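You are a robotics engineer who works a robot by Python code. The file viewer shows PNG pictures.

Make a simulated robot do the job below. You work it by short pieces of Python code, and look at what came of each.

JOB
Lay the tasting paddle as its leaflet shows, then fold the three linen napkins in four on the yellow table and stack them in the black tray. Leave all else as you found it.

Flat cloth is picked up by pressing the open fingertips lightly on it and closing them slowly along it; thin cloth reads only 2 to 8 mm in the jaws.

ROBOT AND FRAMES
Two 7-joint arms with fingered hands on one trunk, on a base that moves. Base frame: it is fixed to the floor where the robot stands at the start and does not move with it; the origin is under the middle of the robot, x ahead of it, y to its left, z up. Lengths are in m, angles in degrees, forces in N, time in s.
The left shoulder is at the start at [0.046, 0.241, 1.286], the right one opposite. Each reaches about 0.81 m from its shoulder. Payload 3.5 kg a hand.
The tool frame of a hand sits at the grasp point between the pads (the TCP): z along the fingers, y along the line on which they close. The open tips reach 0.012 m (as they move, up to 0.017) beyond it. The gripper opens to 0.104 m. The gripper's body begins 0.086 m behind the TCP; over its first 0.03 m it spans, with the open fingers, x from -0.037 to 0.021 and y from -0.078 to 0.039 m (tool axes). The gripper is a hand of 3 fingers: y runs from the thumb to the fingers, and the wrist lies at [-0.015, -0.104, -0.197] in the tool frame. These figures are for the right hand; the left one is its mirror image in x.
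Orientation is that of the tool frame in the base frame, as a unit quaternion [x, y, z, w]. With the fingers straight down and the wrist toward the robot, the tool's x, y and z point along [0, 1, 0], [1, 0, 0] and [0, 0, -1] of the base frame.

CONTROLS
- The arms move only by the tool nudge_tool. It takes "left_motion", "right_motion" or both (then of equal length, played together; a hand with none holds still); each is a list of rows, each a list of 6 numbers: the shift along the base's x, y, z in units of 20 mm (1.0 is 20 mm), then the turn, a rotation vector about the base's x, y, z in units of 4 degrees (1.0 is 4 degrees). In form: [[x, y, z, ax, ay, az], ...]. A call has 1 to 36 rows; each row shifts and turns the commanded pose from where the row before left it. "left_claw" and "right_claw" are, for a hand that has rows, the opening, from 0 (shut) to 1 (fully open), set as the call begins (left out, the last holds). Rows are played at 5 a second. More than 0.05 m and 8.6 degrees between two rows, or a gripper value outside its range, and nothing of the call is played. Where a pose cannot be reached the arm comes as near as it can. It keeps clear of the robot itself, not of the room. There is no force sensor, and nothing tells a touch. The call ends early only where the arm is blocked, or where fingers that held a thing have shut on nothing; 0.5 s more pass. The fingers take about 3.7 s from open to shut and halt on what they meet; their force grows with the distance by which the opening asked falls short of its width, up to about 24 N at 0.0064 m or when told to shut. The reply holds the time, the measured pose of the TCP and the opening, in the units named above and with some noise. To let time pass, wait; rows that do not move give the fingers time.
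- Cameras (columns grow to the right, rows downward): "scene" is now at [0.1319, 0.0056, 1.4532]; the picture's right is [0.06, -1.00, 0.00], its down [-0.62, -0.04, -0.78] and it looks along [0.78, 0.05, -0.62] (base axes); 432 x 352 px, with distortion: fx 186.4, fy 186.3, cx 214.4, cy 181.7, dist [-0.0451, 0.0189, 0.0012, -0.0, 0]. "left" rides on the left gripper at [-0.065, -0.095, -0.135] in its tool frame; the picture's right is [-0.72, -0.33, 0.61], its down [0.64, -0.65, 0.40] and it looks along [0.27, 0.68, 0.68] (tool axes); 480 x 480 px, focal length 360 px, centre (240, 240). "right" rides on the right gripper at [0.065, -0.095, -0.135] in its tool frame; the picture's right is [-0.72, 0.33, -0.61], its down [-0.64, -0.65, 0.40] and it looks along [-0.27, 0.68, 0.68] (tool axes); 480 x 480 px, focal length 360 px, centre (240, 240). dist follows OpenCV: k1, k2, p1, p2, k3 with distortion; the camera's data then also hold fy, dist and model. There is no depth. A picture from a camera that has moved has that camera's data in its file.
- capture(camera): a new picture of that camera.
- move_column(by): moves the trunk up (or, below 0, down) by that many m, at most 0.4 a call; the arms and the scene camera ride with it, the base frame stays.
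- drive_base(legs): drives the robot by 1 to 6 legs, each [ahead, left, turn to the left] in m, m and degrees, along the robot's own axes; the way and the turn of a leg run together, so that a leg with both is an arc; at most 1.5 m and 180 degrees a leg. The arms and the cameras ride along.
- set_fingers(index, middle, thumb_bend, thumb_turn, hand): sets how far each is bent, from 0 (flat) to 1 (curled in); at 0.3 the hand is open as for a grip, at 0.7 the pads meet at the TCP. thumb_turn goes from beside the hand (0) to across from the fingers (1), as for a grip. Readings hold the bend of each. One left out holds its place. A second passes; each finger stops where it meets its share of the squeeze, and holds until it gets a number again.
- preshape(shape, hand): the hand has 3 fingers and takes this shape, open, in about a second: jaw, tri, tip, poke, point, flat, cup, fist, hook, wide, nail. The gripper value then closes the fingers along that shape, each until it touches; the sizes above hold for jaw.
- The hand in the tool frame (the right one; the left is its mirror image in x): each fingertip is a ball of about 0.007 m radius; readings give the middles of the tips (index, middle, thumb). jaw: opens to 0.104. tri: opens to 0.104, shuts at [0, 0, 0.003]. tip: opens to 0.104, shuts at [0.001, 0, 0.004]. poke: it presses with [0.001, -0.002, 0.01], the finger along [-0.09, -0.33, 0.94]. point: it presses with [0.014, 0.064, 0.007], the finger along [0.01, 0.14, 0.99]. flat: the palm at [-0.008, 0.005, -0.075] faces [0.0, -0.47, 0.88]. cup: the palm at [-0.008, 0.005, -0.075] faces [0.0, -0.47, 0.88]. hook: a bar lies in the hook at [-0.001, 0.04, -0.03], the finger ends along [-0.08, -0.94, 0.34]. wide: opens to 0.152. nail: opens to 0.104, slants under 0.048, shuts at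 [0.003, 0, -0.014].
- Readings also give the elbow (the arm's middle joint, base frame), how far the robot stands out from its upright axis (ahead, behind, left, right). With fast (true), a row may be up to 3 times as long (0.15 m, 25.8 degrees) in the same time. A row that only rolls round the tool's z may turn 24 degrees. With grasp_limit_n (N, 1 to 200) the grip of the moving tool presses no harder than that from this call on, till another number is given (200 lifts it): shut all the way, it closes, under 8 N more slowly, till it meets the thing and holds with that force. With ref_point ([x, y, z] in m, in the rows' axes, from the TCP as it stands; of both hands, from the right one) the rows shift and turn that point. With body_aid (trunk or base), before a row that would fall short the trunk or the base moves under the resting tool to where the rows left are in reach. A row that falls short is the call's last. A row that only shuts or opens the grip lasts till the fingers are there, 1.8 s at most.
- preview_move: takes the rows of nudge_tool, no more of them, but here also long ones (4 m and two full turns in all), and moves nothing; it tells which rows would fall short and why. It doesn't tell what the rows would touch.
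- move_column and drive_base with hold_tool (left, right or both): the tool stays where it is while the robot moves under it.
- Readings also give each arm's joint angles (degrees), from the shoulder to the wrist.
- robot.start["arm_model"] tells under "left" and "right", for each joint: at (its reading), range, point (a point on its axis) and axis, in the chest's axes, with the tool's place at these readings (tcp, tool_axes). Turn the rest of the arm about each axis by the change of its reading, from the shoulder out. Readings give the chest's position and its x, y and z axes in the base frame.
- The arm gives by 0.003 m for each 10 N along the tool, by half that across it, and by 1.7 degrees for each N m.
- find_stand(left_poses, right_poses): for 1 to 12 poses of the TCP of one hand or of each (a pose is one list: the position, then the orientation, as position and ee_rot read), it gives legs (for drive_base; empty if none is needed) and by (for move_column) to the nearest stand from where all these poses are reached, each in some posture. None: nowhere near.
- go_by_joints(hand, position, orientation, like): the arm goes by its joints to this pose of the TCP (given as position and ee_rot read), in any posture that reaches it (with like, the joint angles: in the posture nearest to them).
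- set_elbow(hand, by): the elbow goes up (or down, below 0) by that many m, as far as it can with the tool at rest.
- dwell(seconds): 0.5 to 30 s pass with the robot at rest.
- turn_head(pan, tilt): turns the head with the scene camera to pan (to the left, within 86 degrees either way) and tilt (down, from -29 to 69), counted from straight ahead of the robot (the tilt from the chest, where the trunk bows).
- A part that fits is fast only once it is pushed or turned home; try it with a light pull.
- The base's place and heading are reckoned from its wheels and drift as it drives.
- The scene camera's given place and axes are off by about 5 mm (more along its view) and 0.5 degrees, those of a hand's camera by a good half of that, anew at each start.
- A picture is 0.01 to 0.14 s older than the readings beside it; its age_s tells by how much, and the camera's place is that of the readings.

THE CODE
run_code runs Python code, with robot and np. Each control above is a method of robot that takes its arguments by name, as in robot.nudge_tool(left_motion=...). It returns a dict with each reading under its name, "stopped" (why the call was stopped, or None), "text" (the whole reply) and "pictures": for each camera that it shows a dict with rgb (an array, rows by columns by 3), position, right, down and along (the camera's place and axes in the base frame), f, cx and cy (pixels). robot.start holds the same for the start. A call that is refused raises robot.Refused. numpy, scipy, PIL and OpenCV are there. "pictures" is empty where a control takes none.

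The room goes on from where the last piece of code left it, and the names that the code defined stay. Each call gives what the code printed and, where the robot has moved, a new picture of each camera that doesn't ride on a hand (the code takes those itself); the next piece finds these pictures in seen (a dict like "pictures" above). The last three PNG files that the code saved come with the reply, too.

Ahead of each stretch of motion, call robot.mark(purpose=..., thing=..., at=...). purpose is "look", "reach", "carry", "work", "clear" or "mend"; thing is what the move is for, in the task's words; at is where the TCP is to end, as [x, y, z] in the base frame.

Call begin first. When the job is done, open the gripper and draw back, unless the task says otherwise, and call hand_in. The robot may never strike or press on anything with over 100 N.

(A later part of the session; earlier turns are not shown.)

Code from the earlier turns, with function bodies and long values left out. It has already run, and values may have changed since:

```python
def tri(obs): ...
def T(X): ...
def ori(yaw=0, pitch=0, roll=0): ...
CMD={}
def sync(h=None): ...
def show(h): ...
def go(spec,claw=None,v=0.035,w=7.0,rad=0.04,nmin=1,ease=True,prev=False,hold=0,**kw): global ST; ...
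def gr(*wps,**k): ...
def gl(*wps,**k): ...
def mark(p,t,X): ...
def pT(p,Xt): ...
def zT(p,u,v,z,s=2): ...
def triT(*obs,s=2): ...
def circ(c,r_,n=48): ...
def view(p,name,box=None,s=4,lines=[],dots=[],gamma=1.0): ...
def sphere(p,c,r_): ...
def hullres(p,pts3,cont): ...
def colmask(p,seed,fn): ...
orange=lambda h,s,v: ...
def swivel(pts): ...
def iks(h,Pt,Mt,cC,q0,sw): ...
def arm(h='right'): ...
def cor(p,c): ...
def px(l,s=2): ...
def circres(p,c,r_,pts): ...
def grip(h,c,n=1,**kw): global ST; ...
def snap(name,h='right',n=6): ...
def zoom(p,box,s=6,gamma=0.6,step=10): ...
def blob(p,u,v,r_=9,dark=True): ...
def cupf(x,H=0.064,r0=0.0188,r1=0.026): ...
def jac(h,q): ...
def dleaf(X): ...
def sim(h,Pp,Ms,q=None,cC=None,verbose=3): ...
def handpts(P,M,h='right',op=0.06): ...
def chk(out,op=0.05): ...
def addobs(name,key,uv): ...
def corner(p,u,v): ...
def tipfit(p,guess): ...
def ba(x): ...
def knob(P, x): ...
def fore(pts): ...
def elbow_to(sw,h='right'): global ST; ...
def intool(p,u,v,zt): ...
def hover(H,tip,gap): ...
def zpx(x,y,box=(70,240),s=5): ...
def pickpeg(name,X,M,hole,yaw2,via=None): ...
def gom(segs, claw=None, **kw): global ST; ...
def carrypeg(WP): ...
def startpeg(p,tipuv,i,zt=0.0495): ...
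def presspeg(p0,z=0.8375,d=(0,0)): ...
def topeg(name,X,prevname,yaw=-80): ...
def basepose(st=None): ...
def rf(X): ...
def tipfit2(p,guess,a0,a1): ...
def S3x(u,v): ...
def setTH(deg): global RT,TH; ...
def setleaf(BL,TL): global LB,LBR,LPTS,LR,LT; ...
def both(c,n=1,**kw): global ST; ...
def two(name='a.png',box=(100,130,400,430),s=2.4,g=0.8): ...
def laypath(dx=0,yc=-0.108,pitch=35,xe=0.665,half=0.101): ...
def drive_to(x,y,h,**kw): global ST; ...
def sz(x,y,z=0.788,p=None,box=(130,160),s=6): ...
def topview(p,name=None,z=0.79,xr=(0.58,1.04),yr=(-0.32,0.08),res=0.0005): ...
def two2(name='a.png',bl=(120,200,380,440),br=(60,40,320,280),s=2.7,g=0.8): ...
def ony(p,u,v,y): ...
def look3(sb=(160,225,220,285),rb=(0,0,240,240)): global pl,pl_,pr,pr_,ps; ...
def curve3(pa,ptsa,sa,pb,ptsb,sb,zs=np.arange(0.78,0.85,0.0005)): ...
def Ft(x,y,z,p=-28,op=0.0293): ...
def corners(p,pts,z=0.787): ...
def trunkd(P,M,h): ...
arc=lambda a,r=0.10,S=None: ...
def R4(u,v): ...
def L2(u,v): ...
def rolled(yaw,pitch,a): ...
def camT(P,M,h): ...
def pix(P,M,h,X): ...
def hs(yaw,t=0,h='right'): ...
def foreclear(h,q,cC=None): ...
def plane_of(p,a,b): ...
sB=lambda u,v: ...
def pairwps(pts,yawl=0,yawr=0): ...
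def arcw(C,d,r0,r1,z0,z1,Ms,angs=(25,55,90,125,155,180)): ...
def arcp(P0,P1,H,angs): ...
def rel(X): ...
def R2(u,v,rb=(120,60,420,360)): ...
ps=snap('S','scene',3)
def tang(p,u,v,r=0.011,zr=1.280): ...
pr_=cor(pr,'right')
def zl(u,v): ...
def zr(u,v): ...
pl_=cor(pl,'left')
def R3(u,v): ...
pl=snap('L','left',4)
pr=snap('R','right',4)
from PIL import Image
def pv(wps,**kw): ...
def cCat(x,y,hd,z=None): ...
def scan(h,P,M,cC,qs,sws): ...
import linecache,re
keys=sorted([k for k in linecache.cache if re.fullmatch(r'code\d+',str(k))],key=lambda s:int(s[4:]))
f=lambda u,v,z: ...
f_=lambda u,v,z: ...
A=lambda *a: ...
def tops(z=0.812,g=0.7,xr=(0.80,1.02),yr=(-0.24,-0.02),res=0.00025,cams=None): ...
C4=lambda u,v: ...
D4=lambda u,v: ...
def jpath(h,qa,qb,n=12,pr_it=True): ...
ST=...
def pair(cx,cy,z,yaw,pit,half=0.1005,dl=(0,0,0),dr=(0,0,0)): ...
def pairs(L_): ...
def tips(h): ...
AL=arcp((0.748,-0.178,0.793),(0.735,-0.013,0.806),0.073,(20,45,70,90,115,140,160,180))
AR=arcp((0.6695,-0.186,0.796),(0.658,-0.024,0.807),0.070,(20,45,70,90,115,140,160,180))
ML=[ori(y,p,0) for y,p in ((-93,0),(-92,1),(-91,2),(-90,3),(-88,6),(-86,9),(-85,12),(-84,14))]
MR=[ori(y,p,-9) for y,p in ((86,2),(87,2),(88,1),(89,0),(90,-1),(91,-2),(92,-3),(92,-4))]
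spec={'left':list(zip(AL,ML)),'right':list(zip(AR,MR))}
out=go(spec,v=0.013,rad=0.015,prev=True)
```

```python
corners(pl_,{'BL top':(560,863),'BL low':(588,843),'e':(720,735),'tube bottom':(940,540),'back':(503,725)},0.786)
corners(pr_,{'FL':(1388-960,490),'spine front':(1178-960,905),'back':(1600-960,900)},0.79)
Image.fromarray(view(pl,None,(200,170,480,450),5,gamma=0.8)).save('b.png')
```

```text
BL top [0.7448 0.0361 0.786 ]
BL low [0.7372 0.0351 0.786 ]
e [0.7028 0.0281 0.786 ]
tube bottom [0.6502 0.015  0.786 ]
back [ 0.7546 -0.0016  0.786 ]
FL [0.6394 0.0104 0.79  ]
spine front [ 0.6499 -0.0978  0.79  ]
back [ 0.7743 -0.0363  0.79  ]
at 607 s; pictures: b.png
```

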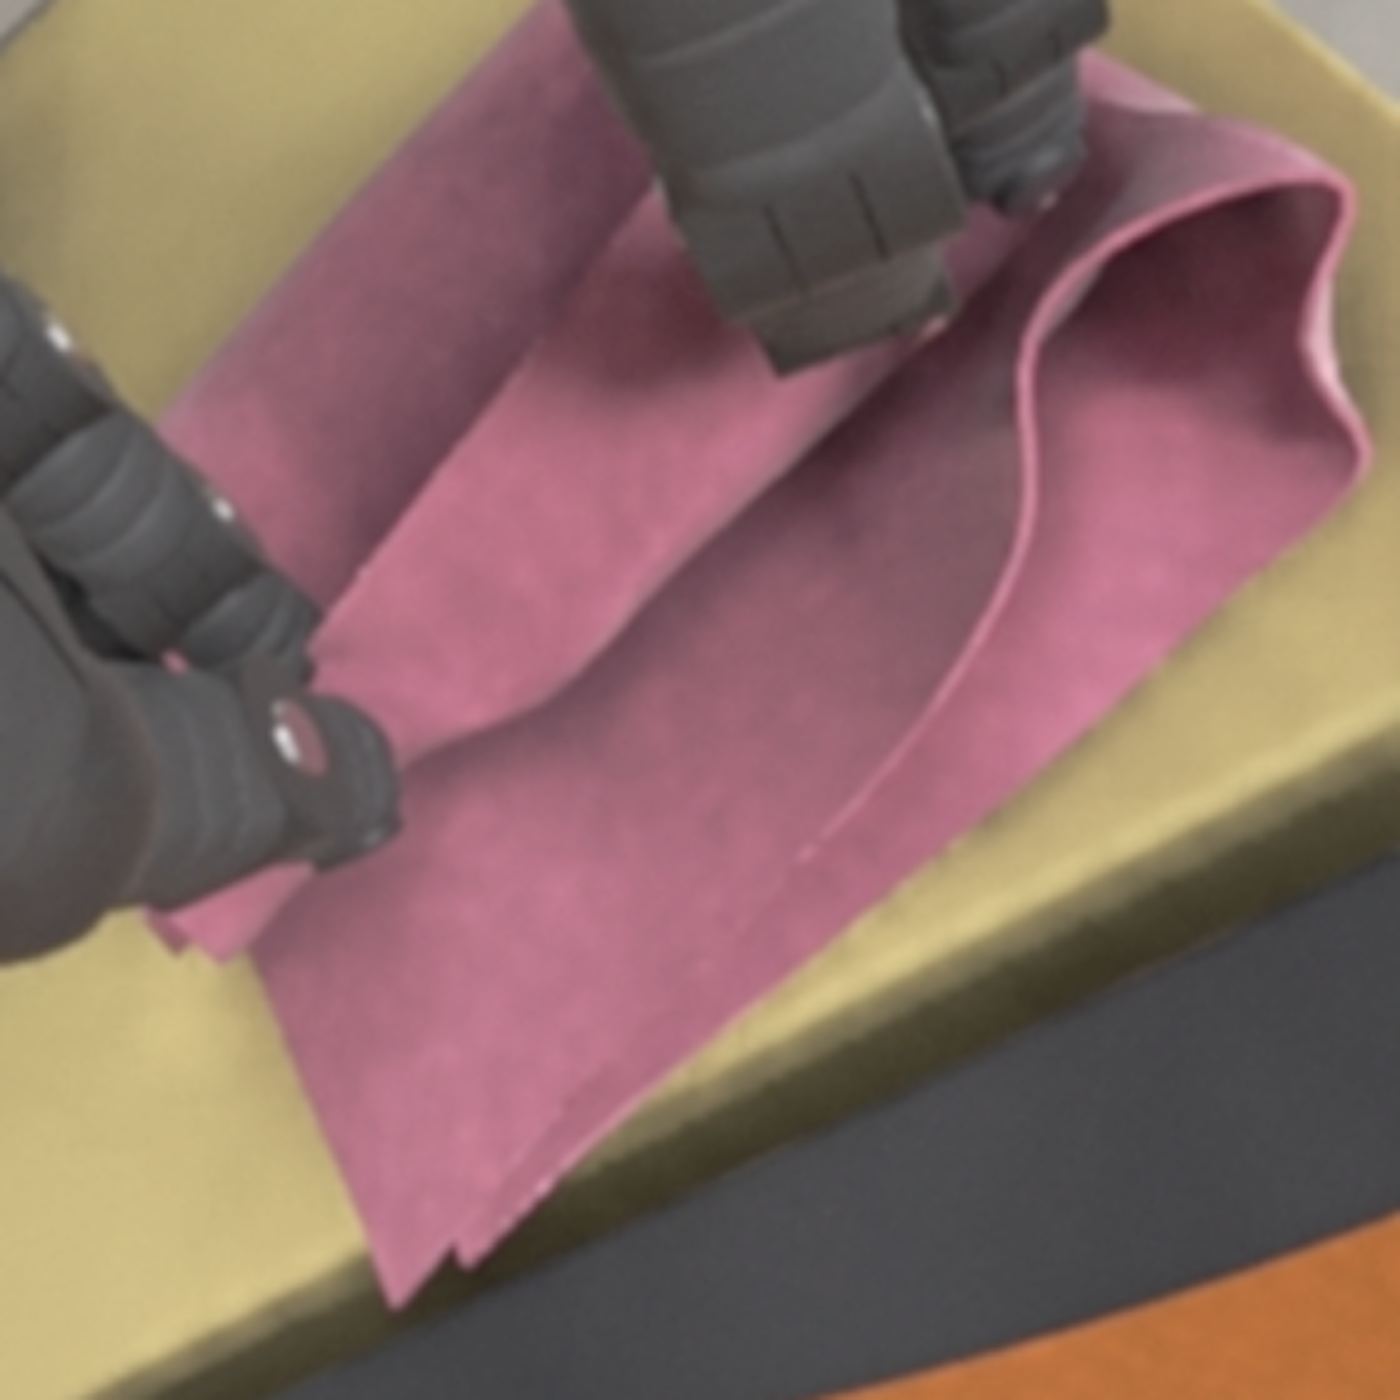

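```python
Pl,Ml=CMD['left'];Pr,Mr=CMD['right']
Pl=Pl+[-0.0025,0.013,0];Pr=Pr+[-0.0005,0.003,0]
a=go({'left':[(Pl,Ml)],'right':[(Pr,Mr)]},v=0.006,ease=False)
mark('clear','pink napkin',(0.725,0.0,0.875))
M1=ori(-84,0,0);M2=ori(-84,-4,0);M3=ori(92,4,-9)
a=gom([({'left':[(Pl+[-0.001,0.013,0.002],M1)],'right':[(Pr+[0.0,0.008,0.0],M3)]},dict(v=0.002,w=2.2,ease=False)),
       ({'left':[(Pl+[-0.006,0.062,0.002],M2)],'right':[(Pr+[-0.003,0.062,0.002],M3)]},dict(v=0.007,ease=False)),
       ({'left':[(Pl+[-0.006,0.072,0.025],M2),(np.array([0.725,0.03,0.875]),ori(-86,0,0))],'right':[(Pr+[-0.006,0.07,0.03],M3),(np.array([0.63,-0.02,0.885]),ori(78,4,-8))]},dict(v=0.02,rad=0.02,ease=False)),
       ({'left':[(np.array([0.715,-0.03,0.865]),ori(-86,0,0))],'right':[(np.array([0.63,-0.19,0.895]),ori(38,2,-5))]},dict(v=0.03,w=7))],claw={'left':0.36,'right':0.35})
look3(sb=(150,205,250,295),rb=(0,0,480,480))
```

```text
left P [0.7322 0.0004 0.8067] yaw/pitch/roll [-83.9  14.   -0. ] err [-0.3  0.4  0.7] mm 0.1 w 0.0 elb [0.577 0.292 1.158] q [  57.   40. -103.   77.  -35.   27.   78.] chest z 1.3108
right P [ 0.6564 -0.0201  0.8076] yaw/pitch/roll [92.  -3.8 -8.9] err [-1.1  0.9  0.6] mm 0.2 w 0.0 elb [ 0.644 -0.341  1.173] q [  70.    0. -123.   83.   42.  -26.   21.] chest z 1.3108
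left P [ 0.7144 -0.029   0.8654] yaw/pitch/roll [-86.   -0.1   0. ] err [-0.6  1.   0.4] mm 0.1 w 0.0383 elb [0.655 0.239 1.28 ] q [  92.   27. -140.   98.  -42.    6.  114.] chest z 1.3105
right P [ 0.6293 -0.1899  0.8956] yaw/pitch/roll [37.8  2.2 -5. ] err [-0.7  0.1  0.6] mm 0.3 w 0.0362 elb [ 0.516 -0.536  1.107] q [ 38.  41. -88. 131.   2. -71.  55.] chest z 1.3105
at 614 s; pictures: scene, s.png, a.png
```

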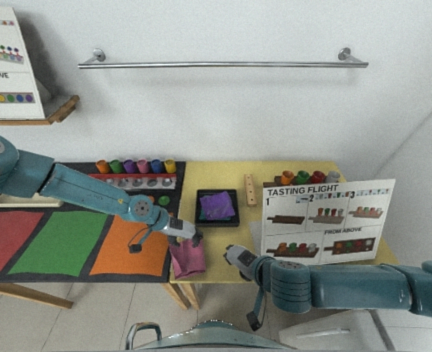

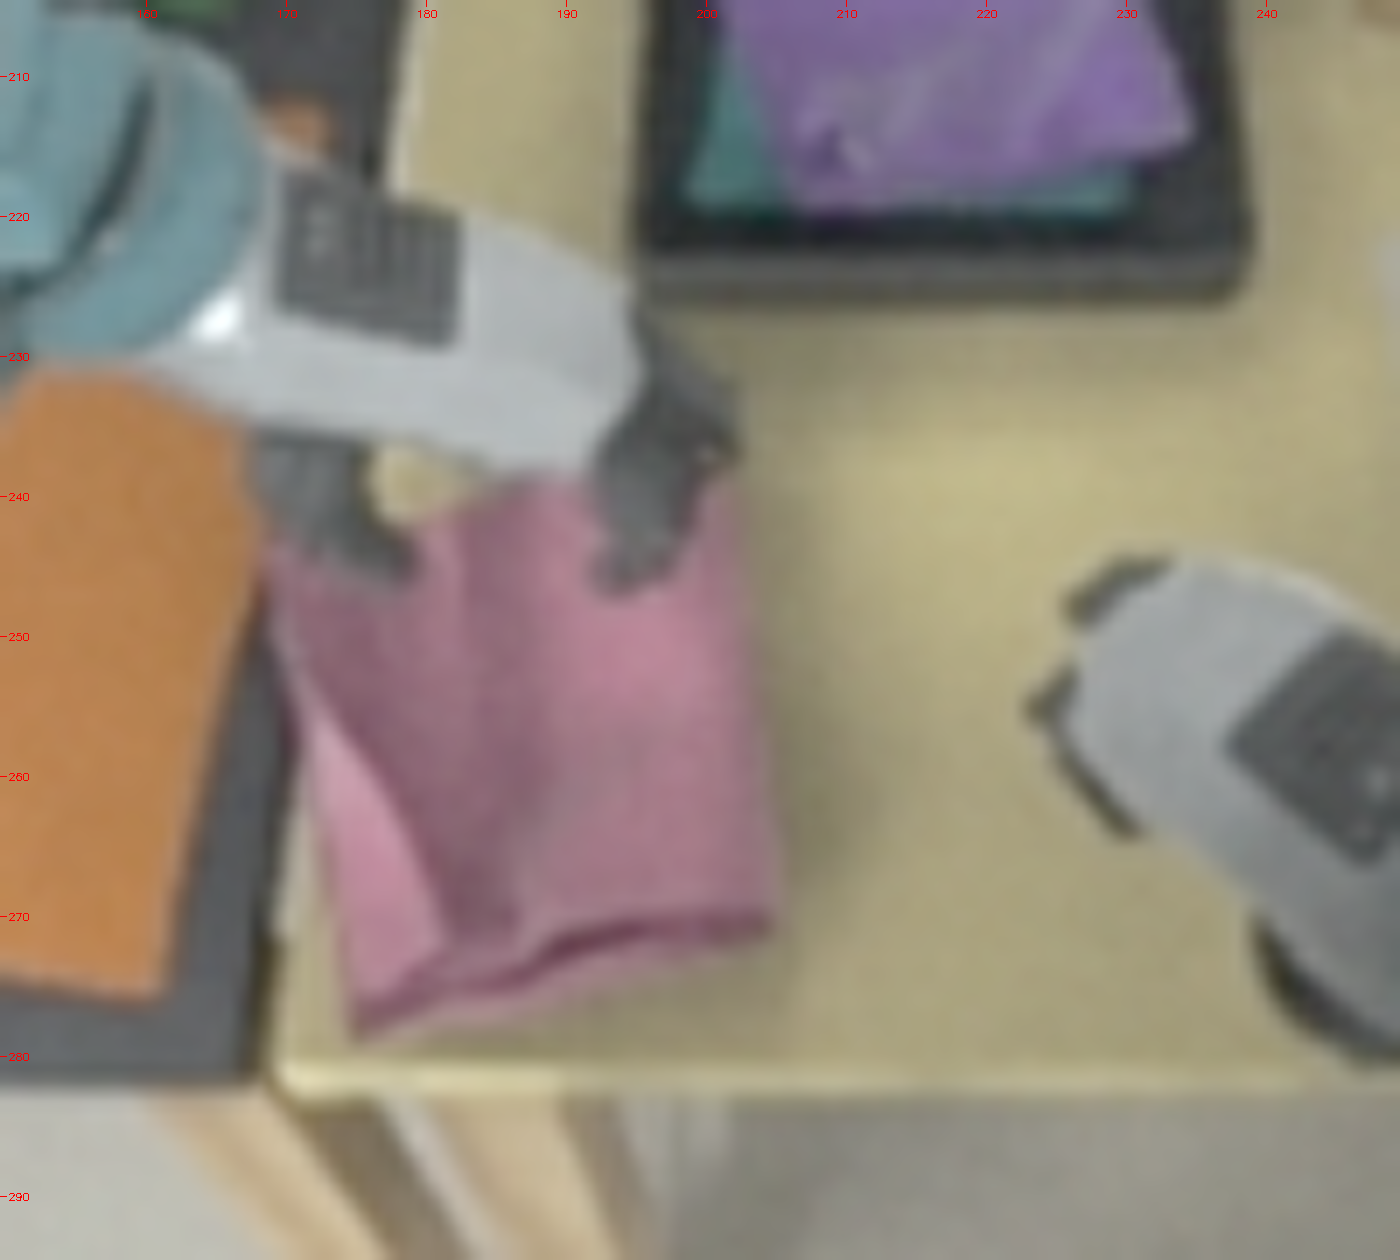

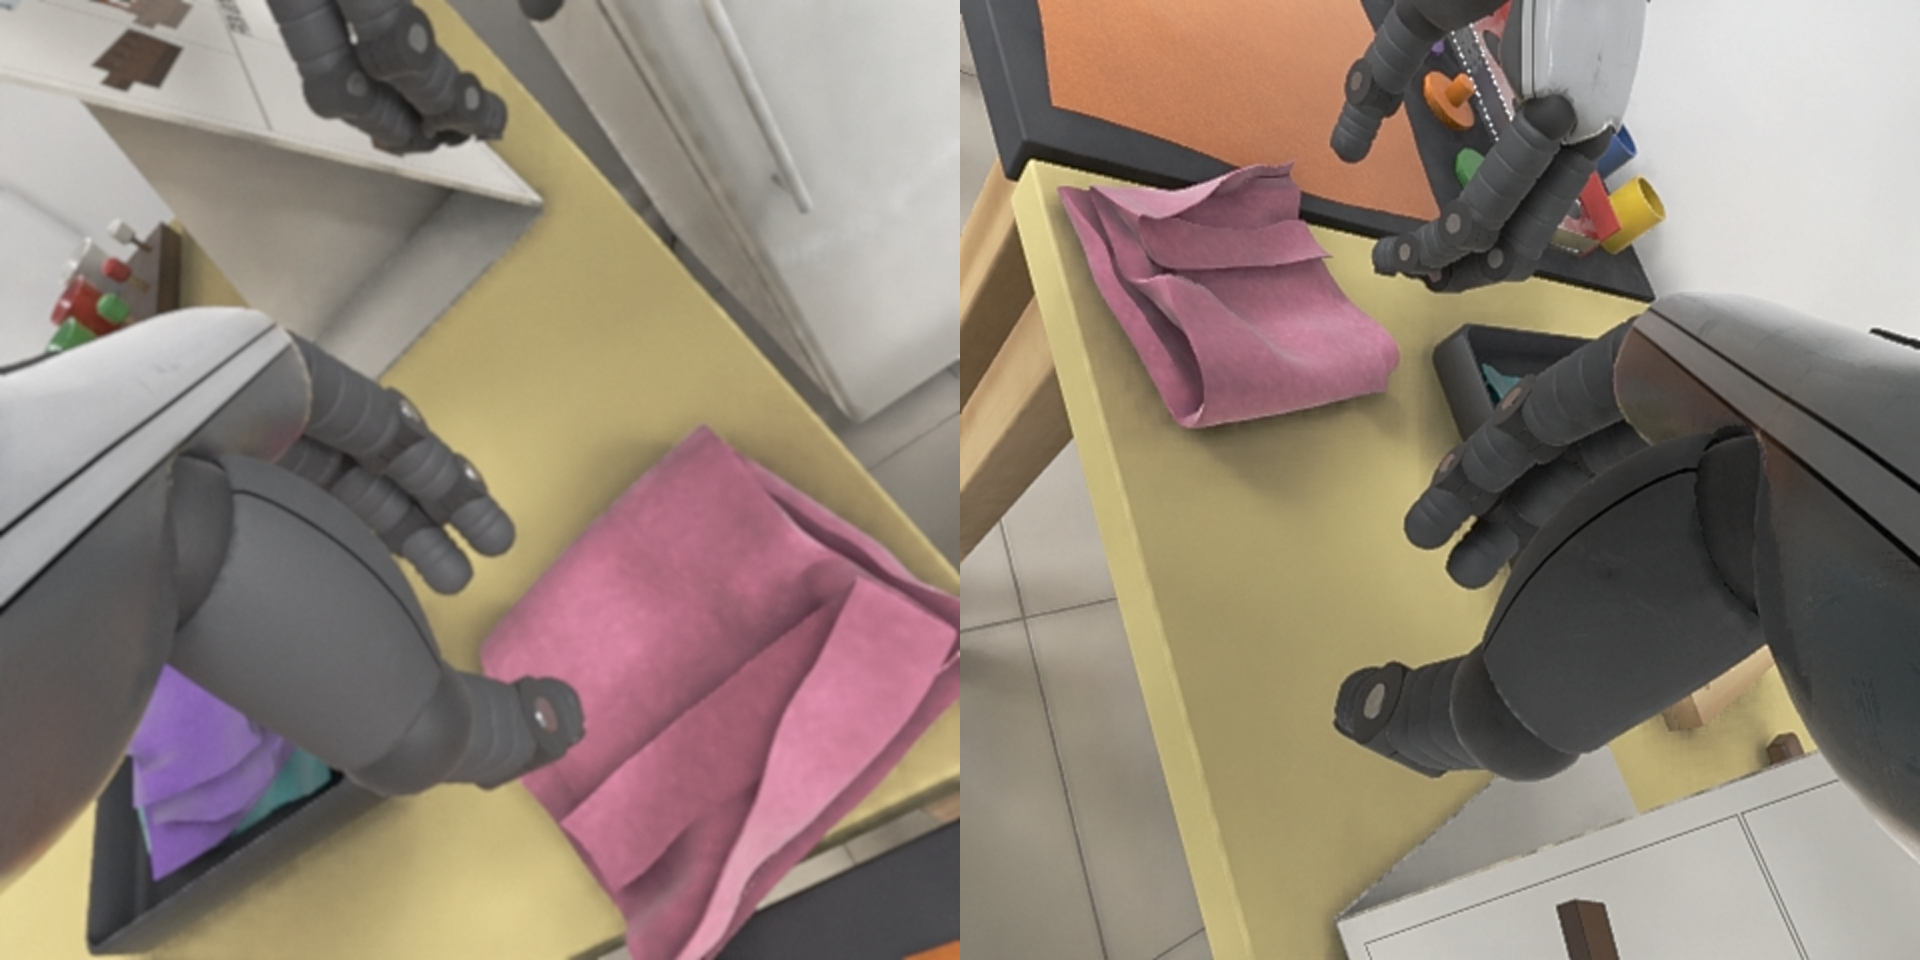

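```python
Image.fromarray(view(pr,None,(35,65,235,225),8,gamma=0.8)).save('a.png')
Image.fromarray(view(pl,None,(230,200,480,480),5,gamma=0.8)).save('b.png')
tops(z=0.795,xr=(0.61,0.80),yr=(-0.12,0.07),res=0.0003,cams=[ps,pl_,pr_],g=0.85)
```

```text
at 614 s; pictures: a.png, b.png, t.png
```

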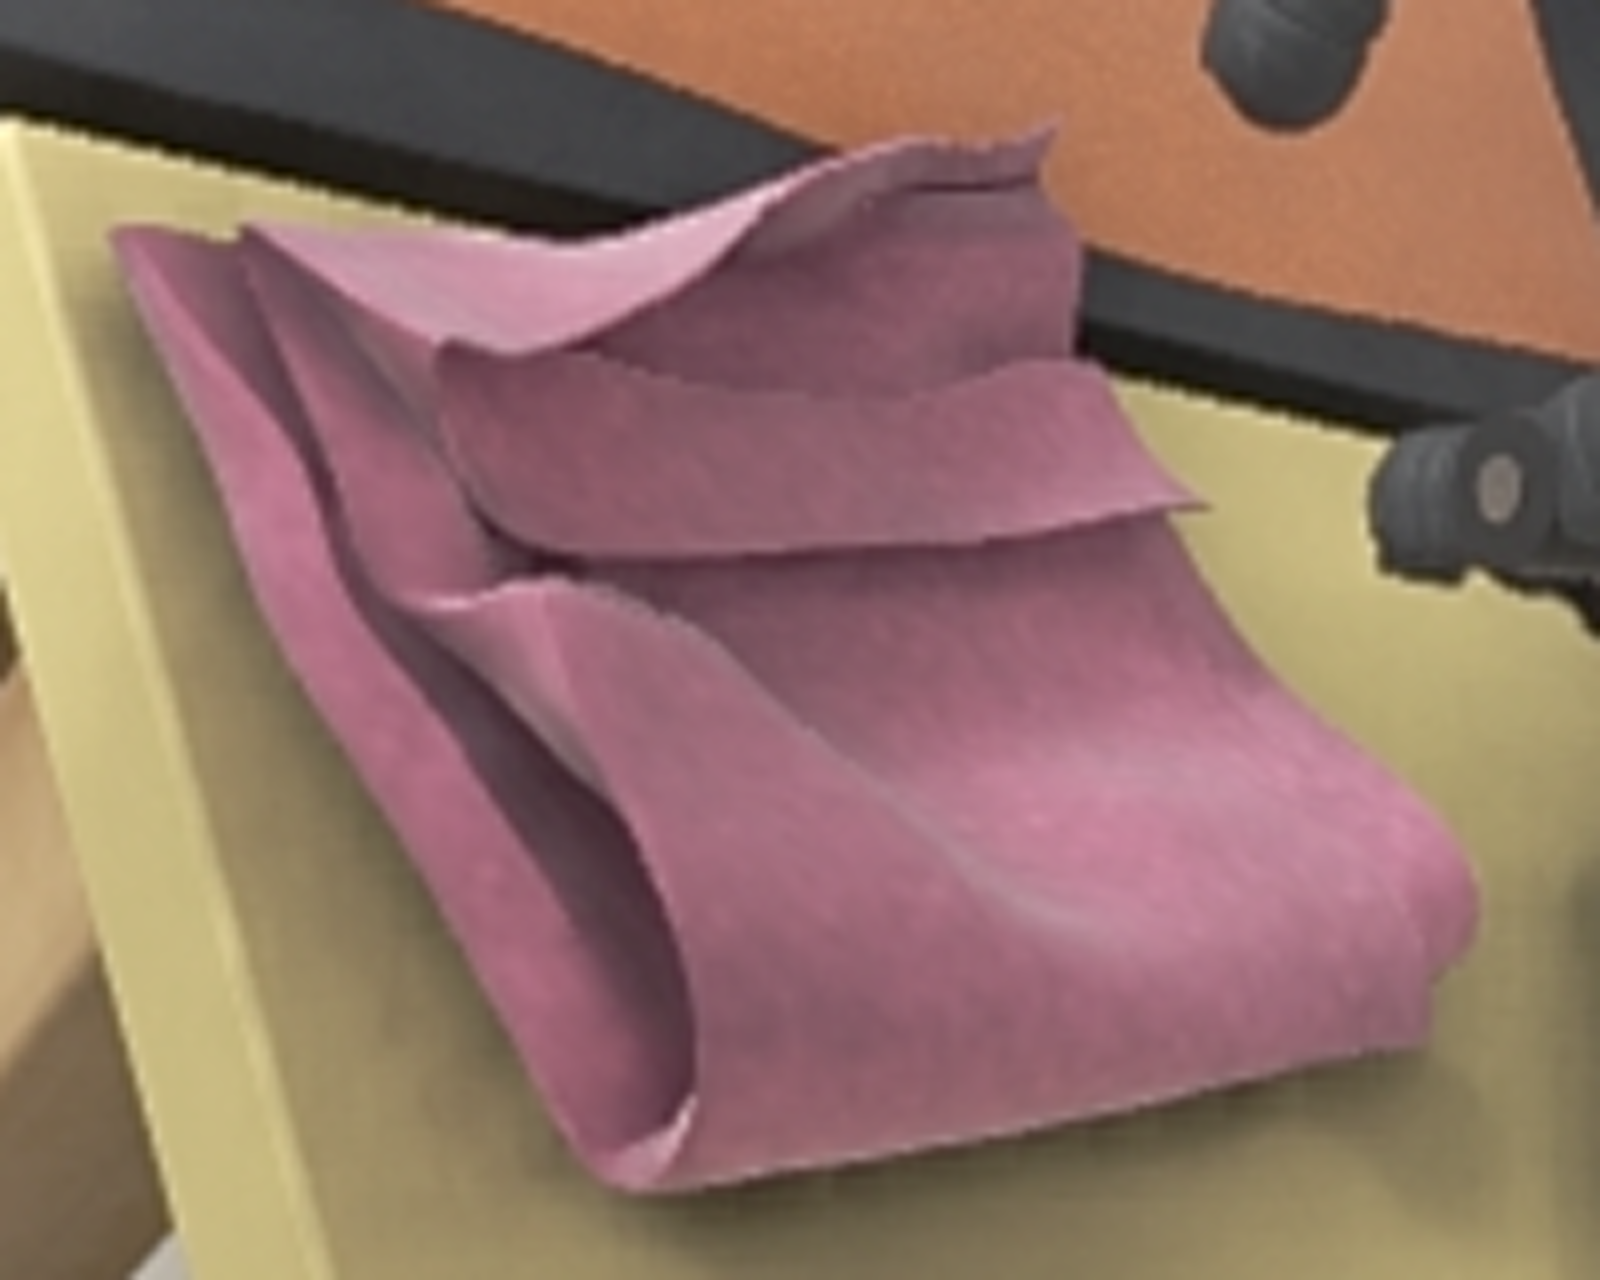

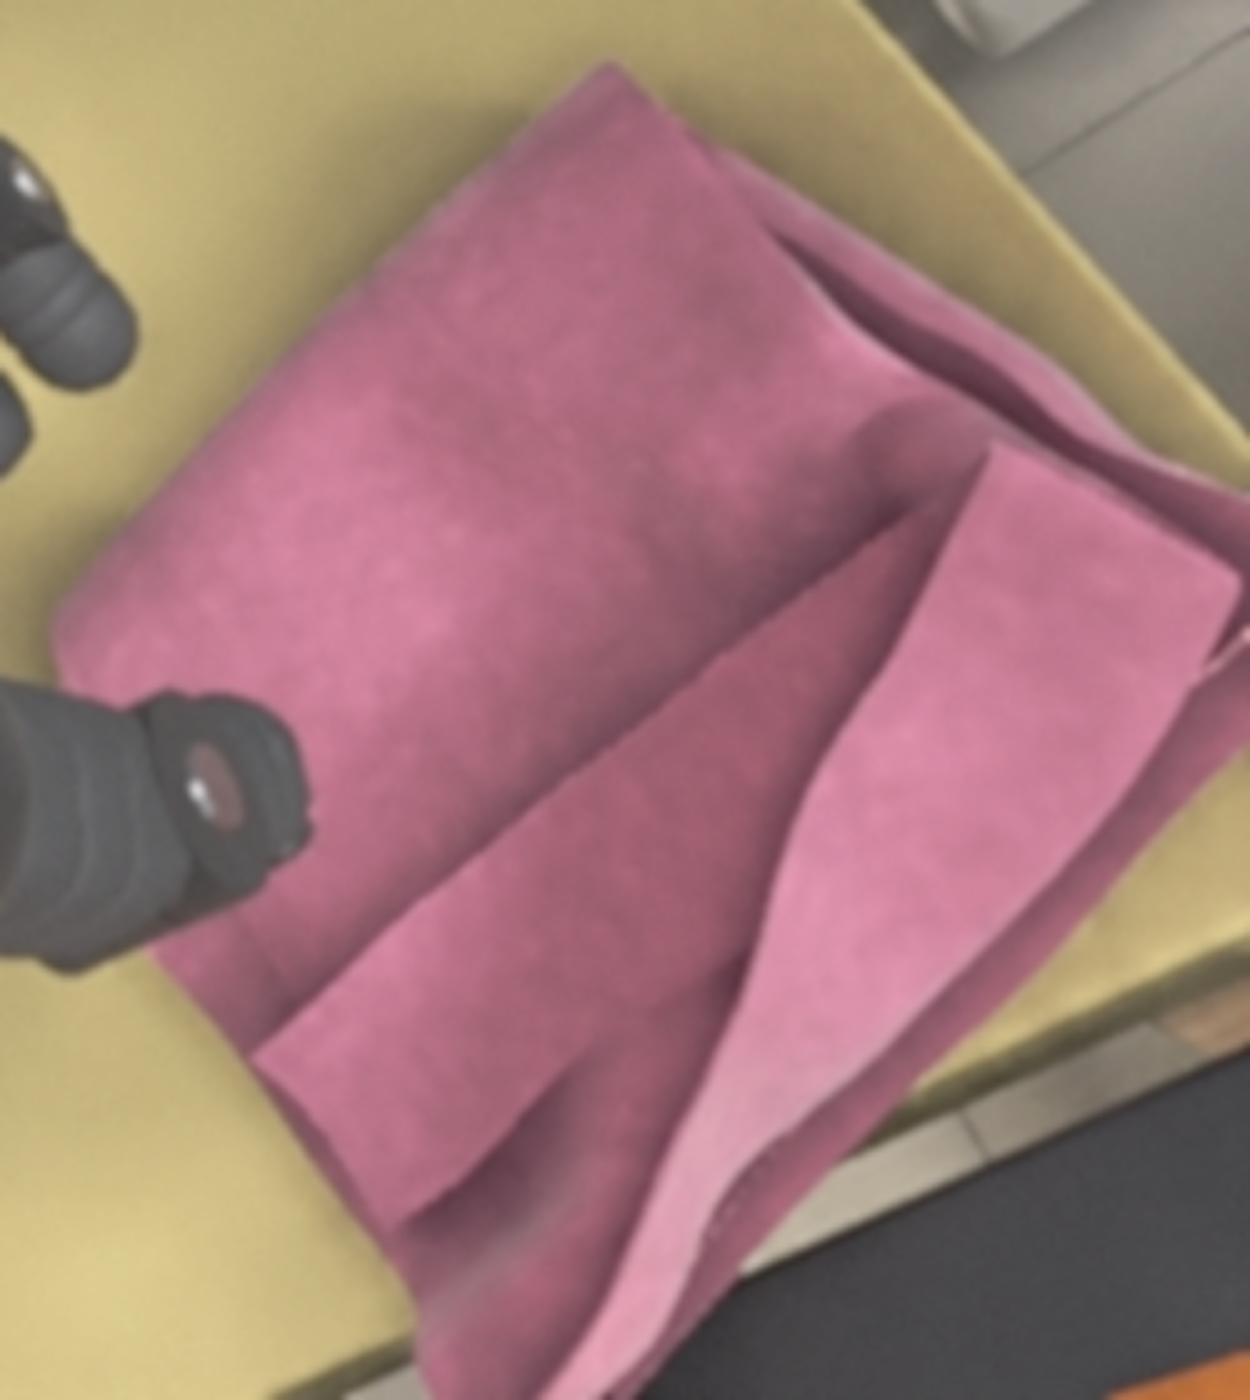

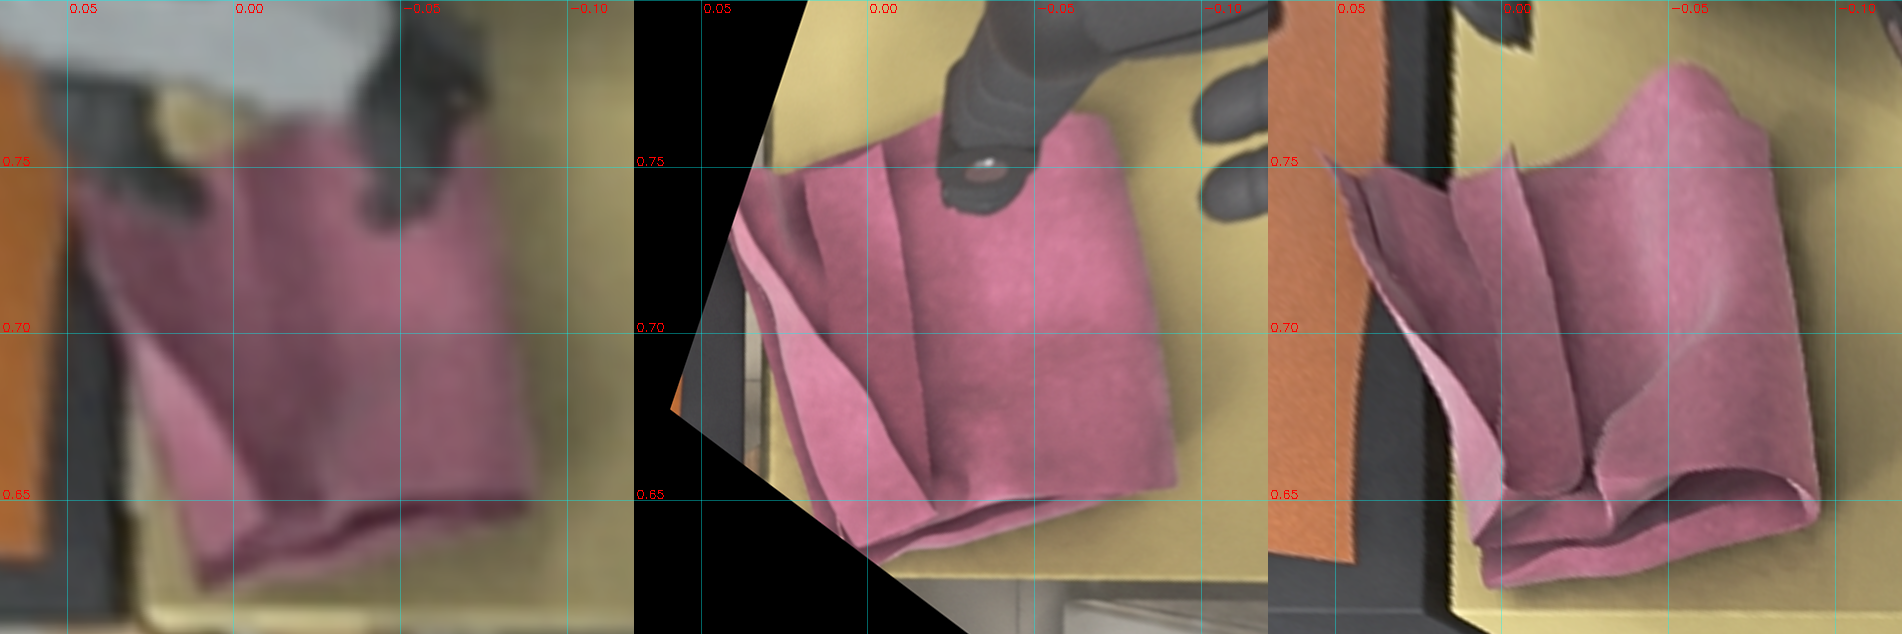

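```python
RA=lambda u,v:(35+(u+.5)/8-.5,65+(v+.5)/8-.5)
LB=lambda u,v:(230+(u+.5)/5-.5,200+(v+.5)/5-.5)
for nm,a_,b_ in [('L4 corner',(1208,507),(250,1057)),('tube tip',(440,345),(995,440)),('tube kink',(245,228),(1243,580)),('L4 fold back',(1095,365),(398,1225)),('spine front',(670,1170),(610,62)),('hump',(545,578),(830,315))]:
    X,e=tri([(pr_,*RA(*a_)),(pl_,*LB(*b_))]); print(nm,T(X).round(4),e)
print('L4 strip edge')
curve3(pr_,[((35*8+u),(65*8+v)) for u,v in [(1100,522),(950,545),(800,553),(650,556),(550,552),(490,515)]],8,pl_,[(230*5+u,200*5+v) for u,v in [(250,1057),(450,880),(650,715),(800,585),(900,515),(940,500)]],5)
print('L3 strip edge')
curve3(pr_,[((35*8+u),(65*8+v)) for u,v in [(520,352),(620,322),(700,270),(770,200),(900,140)]],8,pl_,[(230*5+u,200*5+v) for u,v in [(995,440),(900,640),(810,790),(745,990),(660,1180),(540,1398)]],5)
corners(pr_,{'BLlow':(2*RA(1040,178)[0],2*RA(1040,178)[1]),'FL':(2*RA(110,235)[0],2*RA(110,235)[1]),'spine back':(2*RA(1425,1042)[0],2*RA(1425,1042)[1])},0.788)
```

```text
L4 corner [ 0.7564 -0.0036  0.7955] [0.0003, 0.0003]
tube tip [ 0.6449 -0.0144  0.81  ] [0.0008, 0.0008]
tube kink [0.6355 0.0047 0.7987] [0.0006, 0.0006]
L4 fold back [0.7481 0.0183 0.7921] [0.0004, 0.0004]
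spine front [ 0.6537 -0.0928  0.7932] [0.0009, 0.0009]
hump [ 0.6504 -0.0369  0.807 ] [0.0008, 0.0008]
L4 strip edge
(1380, 1042) [ 0.7378 -0.0078  0.794 ] 0.1
(1230, 1065) [ 0.7156 -0.0126  0.791 ] 0.4
(1080, 1073) [ 0.6945 -0.0163  0.79  ] 0.3
(930, 1076) [ 0.6745 -0.02    0.7905] 0.5
(830, 1072) [ 0.663 -0.021  0.79 ] 0.3
(770, 1035) [ 0.6553 -0.0197  0.793 ] 0.5
L3 strip edge
(800, 872) [ 0.655  -0.0101  0.8065] 0.5
(900, 842) [ 0.6689 -0.0024  0.805 ] 0.5
(980, 790) [0.6786 0.004  0.808 ] 0.4
(1050, 720) [0.6884 0.0131 0.811 ] 0.0
(1180, 660) [0.712 0.029 0.809] 0.4
BLlow [0.7551 0.0518 0.788 ]
FL [0.6273 0.0103 0.788 ]
spine back [ 0.7684 -0.0756  0.788 ]
at 614 s; pictures: none, as the robot has not moved
```

```python
Mls=ori(-83,0,0);Pls=A(0.742,-0.031,0.7945)
Mrs=ori(96,1,-9);Prs=A(0.667,-0.0445,0.7945)
ul=-Mls[:,1].copy();ul[2]=0;ur=Mrs[:,1].copy();ur[2]=0
wl=[(A(0.73,-0.031,0.858),ori(-85,0,0)),(Pls+[0,-0.002,0.04],Mls),(Pls+[0,-0.001,0.02],Mls)]
wr=[(A(0.648,-0.10,0.875),ori(72,2,-8)),(Prs+[-0.002,-0.006,0.045],ori(94,1,-9)),(Prs+[0,-0.001,0.024],Mrs)]
out=go({'left':wl+[(Pls,Mls),(Pls+0.0325*ul,Mls)],'right':wr+[(Prs,Mrs),(Prs+0.0325*ur,Mrs)]},v=0.022,w=7,rad=0.02,prev=True)
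print('hh',np.round([np.linalg.norm(handpts(a,b,'left',0.03)[:,None]-handpts(c,d_,'right',0.03)[None],axis=2).min() for a,b,c,d_ in zip(out['left'][1],out['left'][2],out['right'][1],out['right'][2])],3))
for h in out: q=sim(h,out[h][1],out[h][2],verbose=4)
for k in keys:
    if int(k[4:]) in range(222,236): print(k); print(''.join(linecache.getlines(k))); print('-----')
```

```text
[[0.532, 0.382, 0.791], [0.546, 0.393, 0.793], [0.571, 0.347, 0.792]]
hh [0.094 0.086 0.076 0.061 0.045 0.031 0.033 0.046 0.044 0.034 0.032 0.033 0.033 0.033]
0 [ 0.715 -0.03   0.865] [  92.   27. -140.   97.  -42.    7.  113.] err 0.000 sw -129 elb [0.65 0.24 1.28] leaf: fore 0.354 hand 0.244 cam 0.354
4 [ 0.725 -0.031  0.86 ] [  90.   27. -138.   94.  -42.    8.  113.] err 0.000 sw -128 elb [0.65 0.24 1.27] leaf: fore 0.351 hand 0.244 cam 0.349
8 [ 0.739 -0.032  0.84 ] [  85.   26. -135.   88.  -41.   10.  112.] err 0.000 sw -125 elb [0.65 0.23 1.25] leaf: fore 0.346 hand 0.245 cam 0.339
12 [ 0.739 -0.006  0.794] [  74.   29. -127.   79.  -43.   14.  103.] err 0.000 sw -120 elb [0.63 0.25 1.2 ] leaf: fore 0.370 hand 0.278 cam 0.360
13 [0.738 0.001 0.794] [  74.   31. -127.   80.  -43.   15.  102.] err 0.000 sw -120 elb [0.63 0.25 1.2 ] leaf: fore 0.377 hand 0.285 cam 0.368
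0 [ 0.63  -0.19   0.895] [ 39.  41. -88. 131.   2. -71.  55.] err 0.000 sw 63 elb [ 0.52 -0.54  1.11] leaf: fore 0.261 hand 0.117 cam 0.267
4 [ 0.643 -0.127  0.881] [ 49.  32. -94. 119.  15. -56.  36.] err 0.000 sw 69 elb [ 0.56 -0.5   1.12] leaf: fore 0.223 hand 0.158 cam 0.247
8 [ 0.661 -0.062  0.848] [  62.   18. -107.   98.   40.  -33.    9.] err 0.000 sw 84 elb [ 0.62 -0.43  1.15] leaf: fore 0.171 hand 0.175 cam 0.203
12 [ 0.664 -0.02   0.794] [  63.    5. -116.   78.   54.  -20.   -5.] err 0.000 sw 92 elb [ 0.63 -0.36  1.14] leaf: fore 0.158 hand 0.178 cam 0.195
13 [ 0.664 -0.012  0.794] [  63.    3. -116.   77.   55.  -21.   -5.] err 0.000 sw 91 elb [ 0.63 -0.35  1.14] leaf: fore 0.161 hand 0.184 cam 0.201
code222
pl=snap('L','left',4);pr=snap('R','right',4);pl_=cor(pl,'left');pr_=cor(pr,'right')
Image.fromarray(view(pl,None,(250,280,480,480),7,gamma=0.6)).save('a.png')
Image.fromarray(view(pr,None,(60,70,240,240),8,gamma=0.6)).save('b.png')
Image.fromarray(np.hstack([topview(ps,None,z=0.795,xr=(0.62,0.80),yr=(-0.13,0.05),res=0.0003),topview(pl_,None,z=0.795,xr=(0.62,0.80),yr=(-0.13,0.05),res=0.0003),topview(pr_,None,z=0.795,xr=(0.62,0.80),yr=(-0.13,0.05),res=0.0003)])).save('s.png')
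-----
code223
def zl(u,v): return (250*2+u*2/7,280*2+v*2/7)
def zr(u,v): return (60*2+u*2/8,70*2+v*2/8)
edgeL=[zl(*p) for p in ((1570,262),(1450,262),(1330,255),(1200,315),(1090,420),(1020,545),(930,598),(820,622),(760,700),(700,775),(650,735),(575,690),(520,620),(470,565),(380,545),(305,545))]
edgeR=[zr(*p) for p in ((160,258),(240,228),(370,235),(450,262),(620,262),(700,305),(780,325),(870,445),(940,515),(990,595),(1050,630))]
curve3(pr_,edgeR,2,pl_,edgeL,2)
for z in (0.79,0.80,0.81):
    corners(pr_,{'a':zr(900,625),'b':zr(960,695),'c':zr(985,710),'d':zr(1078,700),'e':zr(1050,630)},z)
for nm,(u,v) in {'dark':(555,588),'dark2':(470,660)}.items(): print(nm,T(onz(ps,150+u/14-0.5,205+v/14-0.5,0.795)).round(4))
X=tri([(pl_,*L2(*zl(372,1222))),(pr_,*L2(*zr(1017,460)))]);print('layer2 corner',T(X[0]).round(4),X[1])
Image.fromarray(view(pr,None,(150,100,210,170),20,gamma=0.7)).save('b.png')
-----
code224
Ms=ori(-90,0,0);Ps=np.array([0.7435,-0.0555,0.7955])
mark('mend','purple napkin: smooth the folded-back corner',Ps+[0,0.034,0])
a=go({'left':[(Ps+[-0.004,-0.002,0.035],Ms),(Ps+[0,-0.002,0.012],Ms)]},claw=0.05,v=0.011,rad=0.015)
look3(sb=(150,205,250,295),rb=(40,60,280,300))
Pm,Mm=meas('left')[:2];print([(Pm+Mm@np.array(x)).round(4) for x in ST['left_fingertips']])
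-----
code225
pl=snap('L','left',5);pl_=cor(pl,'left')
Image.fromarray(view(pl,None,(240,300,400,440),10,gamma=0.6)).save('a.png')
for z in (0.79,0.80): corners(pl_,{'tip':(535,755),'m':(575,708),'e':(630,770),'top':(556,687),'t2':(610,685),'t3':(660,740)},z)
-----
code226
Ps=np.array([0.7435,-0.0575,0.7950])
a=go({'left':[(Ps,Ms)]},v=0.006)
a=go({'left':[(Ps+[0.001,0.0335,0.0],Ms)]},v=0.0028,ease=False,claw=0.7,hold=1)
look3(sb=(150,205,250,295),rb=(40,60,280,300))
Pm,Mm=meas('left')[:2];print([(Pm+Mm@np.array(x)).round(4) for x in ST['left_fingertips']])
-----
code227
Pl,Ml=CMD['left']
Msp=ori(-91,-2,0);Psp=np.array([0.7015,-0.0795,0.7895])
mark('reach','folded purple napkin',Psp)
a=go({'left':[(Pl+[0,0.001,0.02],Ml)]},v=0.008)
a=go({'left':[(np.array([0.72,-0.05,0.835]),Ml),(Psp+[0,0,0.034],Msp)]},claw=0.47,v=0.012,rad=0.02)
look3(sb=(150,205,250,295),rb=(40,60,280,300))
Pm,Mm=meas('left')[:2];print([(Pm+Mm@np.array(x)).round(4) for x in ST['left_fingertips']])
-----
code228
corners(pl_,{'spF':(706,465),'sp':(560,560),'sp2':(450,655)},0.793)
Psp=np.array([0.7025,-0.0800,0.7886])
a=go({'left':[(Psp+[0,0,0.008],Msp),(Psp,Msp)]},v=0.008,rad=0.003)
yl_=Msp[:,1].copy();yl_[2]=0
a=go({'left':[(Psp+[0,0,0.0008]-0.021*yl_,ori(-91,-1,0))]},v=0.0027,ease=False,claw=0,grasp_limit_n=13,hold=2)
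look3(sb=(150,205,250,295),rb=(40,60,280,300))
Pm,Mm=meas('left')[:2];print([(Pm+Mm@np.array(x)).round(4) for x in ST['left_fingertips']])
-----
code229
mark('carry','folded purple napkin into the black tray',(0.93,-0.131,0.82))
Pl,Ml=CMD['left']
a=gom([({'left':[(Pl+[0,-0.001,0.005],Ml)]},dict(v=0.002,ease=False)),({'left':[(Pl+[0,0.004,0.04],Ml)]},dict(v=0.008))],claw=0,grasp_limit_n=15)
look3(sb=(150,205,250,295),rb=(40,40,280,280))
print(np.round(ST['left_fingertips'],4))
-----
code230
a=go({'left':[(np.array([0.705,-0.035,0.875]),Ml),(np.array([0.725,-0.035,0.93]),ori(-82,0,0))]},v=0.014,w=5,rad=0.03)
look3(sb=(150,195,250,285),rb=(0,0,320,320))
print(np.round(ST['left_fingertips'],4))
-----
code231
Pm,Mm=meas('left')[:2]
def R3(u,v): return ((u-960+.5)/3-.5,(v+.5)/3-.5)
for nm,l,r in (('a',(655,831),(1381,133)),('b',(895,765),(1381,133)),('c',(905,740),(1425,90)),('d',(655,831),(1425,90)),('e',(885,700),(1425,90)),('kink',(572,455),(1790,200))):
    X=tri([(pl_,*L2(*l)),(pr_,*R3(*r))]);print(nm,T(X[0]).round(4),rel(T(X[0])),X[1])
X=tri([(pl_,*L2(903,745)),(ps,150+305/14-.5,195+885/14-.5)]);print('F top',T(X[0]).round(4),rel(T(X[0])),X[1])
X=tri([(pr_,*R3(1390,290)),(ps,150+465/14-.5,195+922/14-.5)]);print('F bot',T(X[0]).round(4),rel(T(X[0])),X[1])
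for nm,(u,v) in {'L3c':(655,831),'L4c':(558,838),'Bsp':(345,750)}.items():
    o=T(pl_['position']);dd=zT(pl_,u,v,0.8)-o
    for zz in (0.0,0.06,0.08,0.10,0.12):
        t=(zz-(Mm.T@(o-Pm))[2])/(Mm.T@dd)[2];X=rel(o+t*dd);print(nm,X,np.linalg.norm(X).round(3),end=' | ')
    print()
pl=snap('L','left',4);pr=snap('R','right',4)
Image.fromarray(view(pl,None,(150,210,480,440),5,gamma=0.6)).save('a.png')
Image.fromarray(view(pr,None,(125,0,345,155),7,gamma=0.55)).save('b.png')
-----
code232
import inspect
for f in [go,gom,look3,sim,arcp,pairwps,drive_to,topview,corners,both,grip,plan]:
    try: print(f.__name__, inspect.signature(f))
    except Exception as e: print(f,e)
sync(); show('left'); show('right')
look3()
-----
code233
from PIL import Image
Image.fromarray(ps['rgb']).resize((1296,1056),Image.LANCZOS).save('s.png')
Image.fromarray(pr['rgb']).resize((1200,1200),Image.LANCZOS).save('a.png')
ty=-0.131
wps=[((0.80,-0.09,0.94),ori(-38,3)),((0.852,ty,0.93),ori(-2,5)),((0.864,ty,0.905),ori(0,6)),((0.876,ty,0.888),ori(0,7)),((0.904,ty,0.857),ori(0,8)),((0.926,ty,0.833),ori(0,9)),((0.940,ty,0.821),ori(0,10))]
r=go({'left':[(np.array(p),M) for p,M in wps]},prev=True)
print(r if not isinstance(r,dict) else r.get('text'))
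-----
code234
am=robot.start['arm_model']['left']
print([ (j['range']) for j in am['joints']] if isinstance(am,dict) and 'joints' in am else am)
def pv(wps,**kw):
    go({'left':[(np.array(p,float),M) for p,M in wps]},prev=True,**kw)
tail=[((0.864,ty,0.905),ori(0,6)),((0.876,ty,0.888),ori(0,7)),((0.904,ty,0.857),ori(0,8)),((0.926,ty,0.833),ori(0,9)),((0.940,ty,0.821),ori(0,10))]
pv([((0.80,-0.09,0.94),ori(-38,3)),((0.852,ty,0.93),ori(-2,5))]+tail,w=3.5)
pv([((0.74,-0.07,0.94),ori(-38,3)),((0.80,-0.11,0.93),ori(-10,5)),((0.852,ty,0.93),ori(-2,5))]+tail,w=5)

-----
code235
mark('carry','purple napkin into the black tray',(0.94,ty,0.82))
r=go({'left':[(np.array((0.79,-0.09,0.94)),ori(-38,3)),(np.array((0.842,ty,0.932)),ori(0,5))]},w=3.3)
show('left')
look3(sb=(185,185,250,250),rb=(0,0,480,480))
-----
at 614 s; pictures: scene
```

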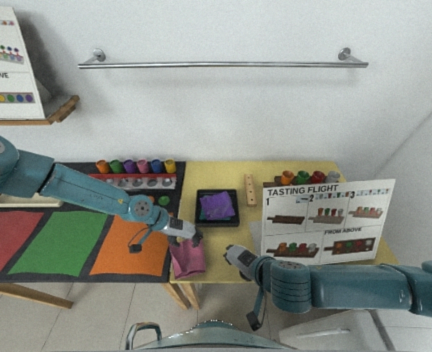

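```python
a=robot.preview_move(left_motion=out['left'][0].tolist(),right_motion=out['right'][0].tolist());print(a['text'][:200])
if a['text'].startswith('every row'):
    mark('mend','pink napkin: smooth the turned-back ends',Pls+0.0325*ul)
    a=go({'left':wl,'right':wr},claw=0.05,v=0.02,w=6,rad=0.02)
    look3(sb=(150,205,250,295),rb=(0,0,480,480))
    print(tips('left'),tips('right'))
```

```text
every row is in reach
left fingertips at the last pose, as now bent (base frame): [[0.62, 0.396, 0.791], [0.633, 0.407, 0.791], [0.589, 0.439, 0.792]]
right fingertips at the last pose, as now bent (b
left P [ 0.7418 -0.0317  0.8148] yaw/pitch/roll [-83.   -0.1   0.1] err [-0.2  0.3  0.3] mm 0.2 w 0.0043 elb [0.647 0.229 1.224] q [  80.   25. -132.   83.  -41.   11.  108.] chest z 1.3108
right P [ 0.6663 -0.0451  0.8187] yaw/pitch/roll [95.8  0.9 -8.9] err [-0.7  0.4  0.2] mm 0.3 w 0.0043 elb [ 0.636 -0.392  1.159] q [  66.   11. -115.   87.   52.  -23.   -2.] chest z 1.3108
[[ 0.7378 -0.0413  0.811 ]
 [ 0.7541 -0.0404  0.8106]
 [ 0.7402 -0.0207  0.8113]] [[ 0.6605 -0.0373  0.8132]
 [ 0.6765 -0.0339  0.8168]
 [ 0.6677 -0.0551  0.8154]]
at 617 s; pictures: scene, s.png, a.png
```

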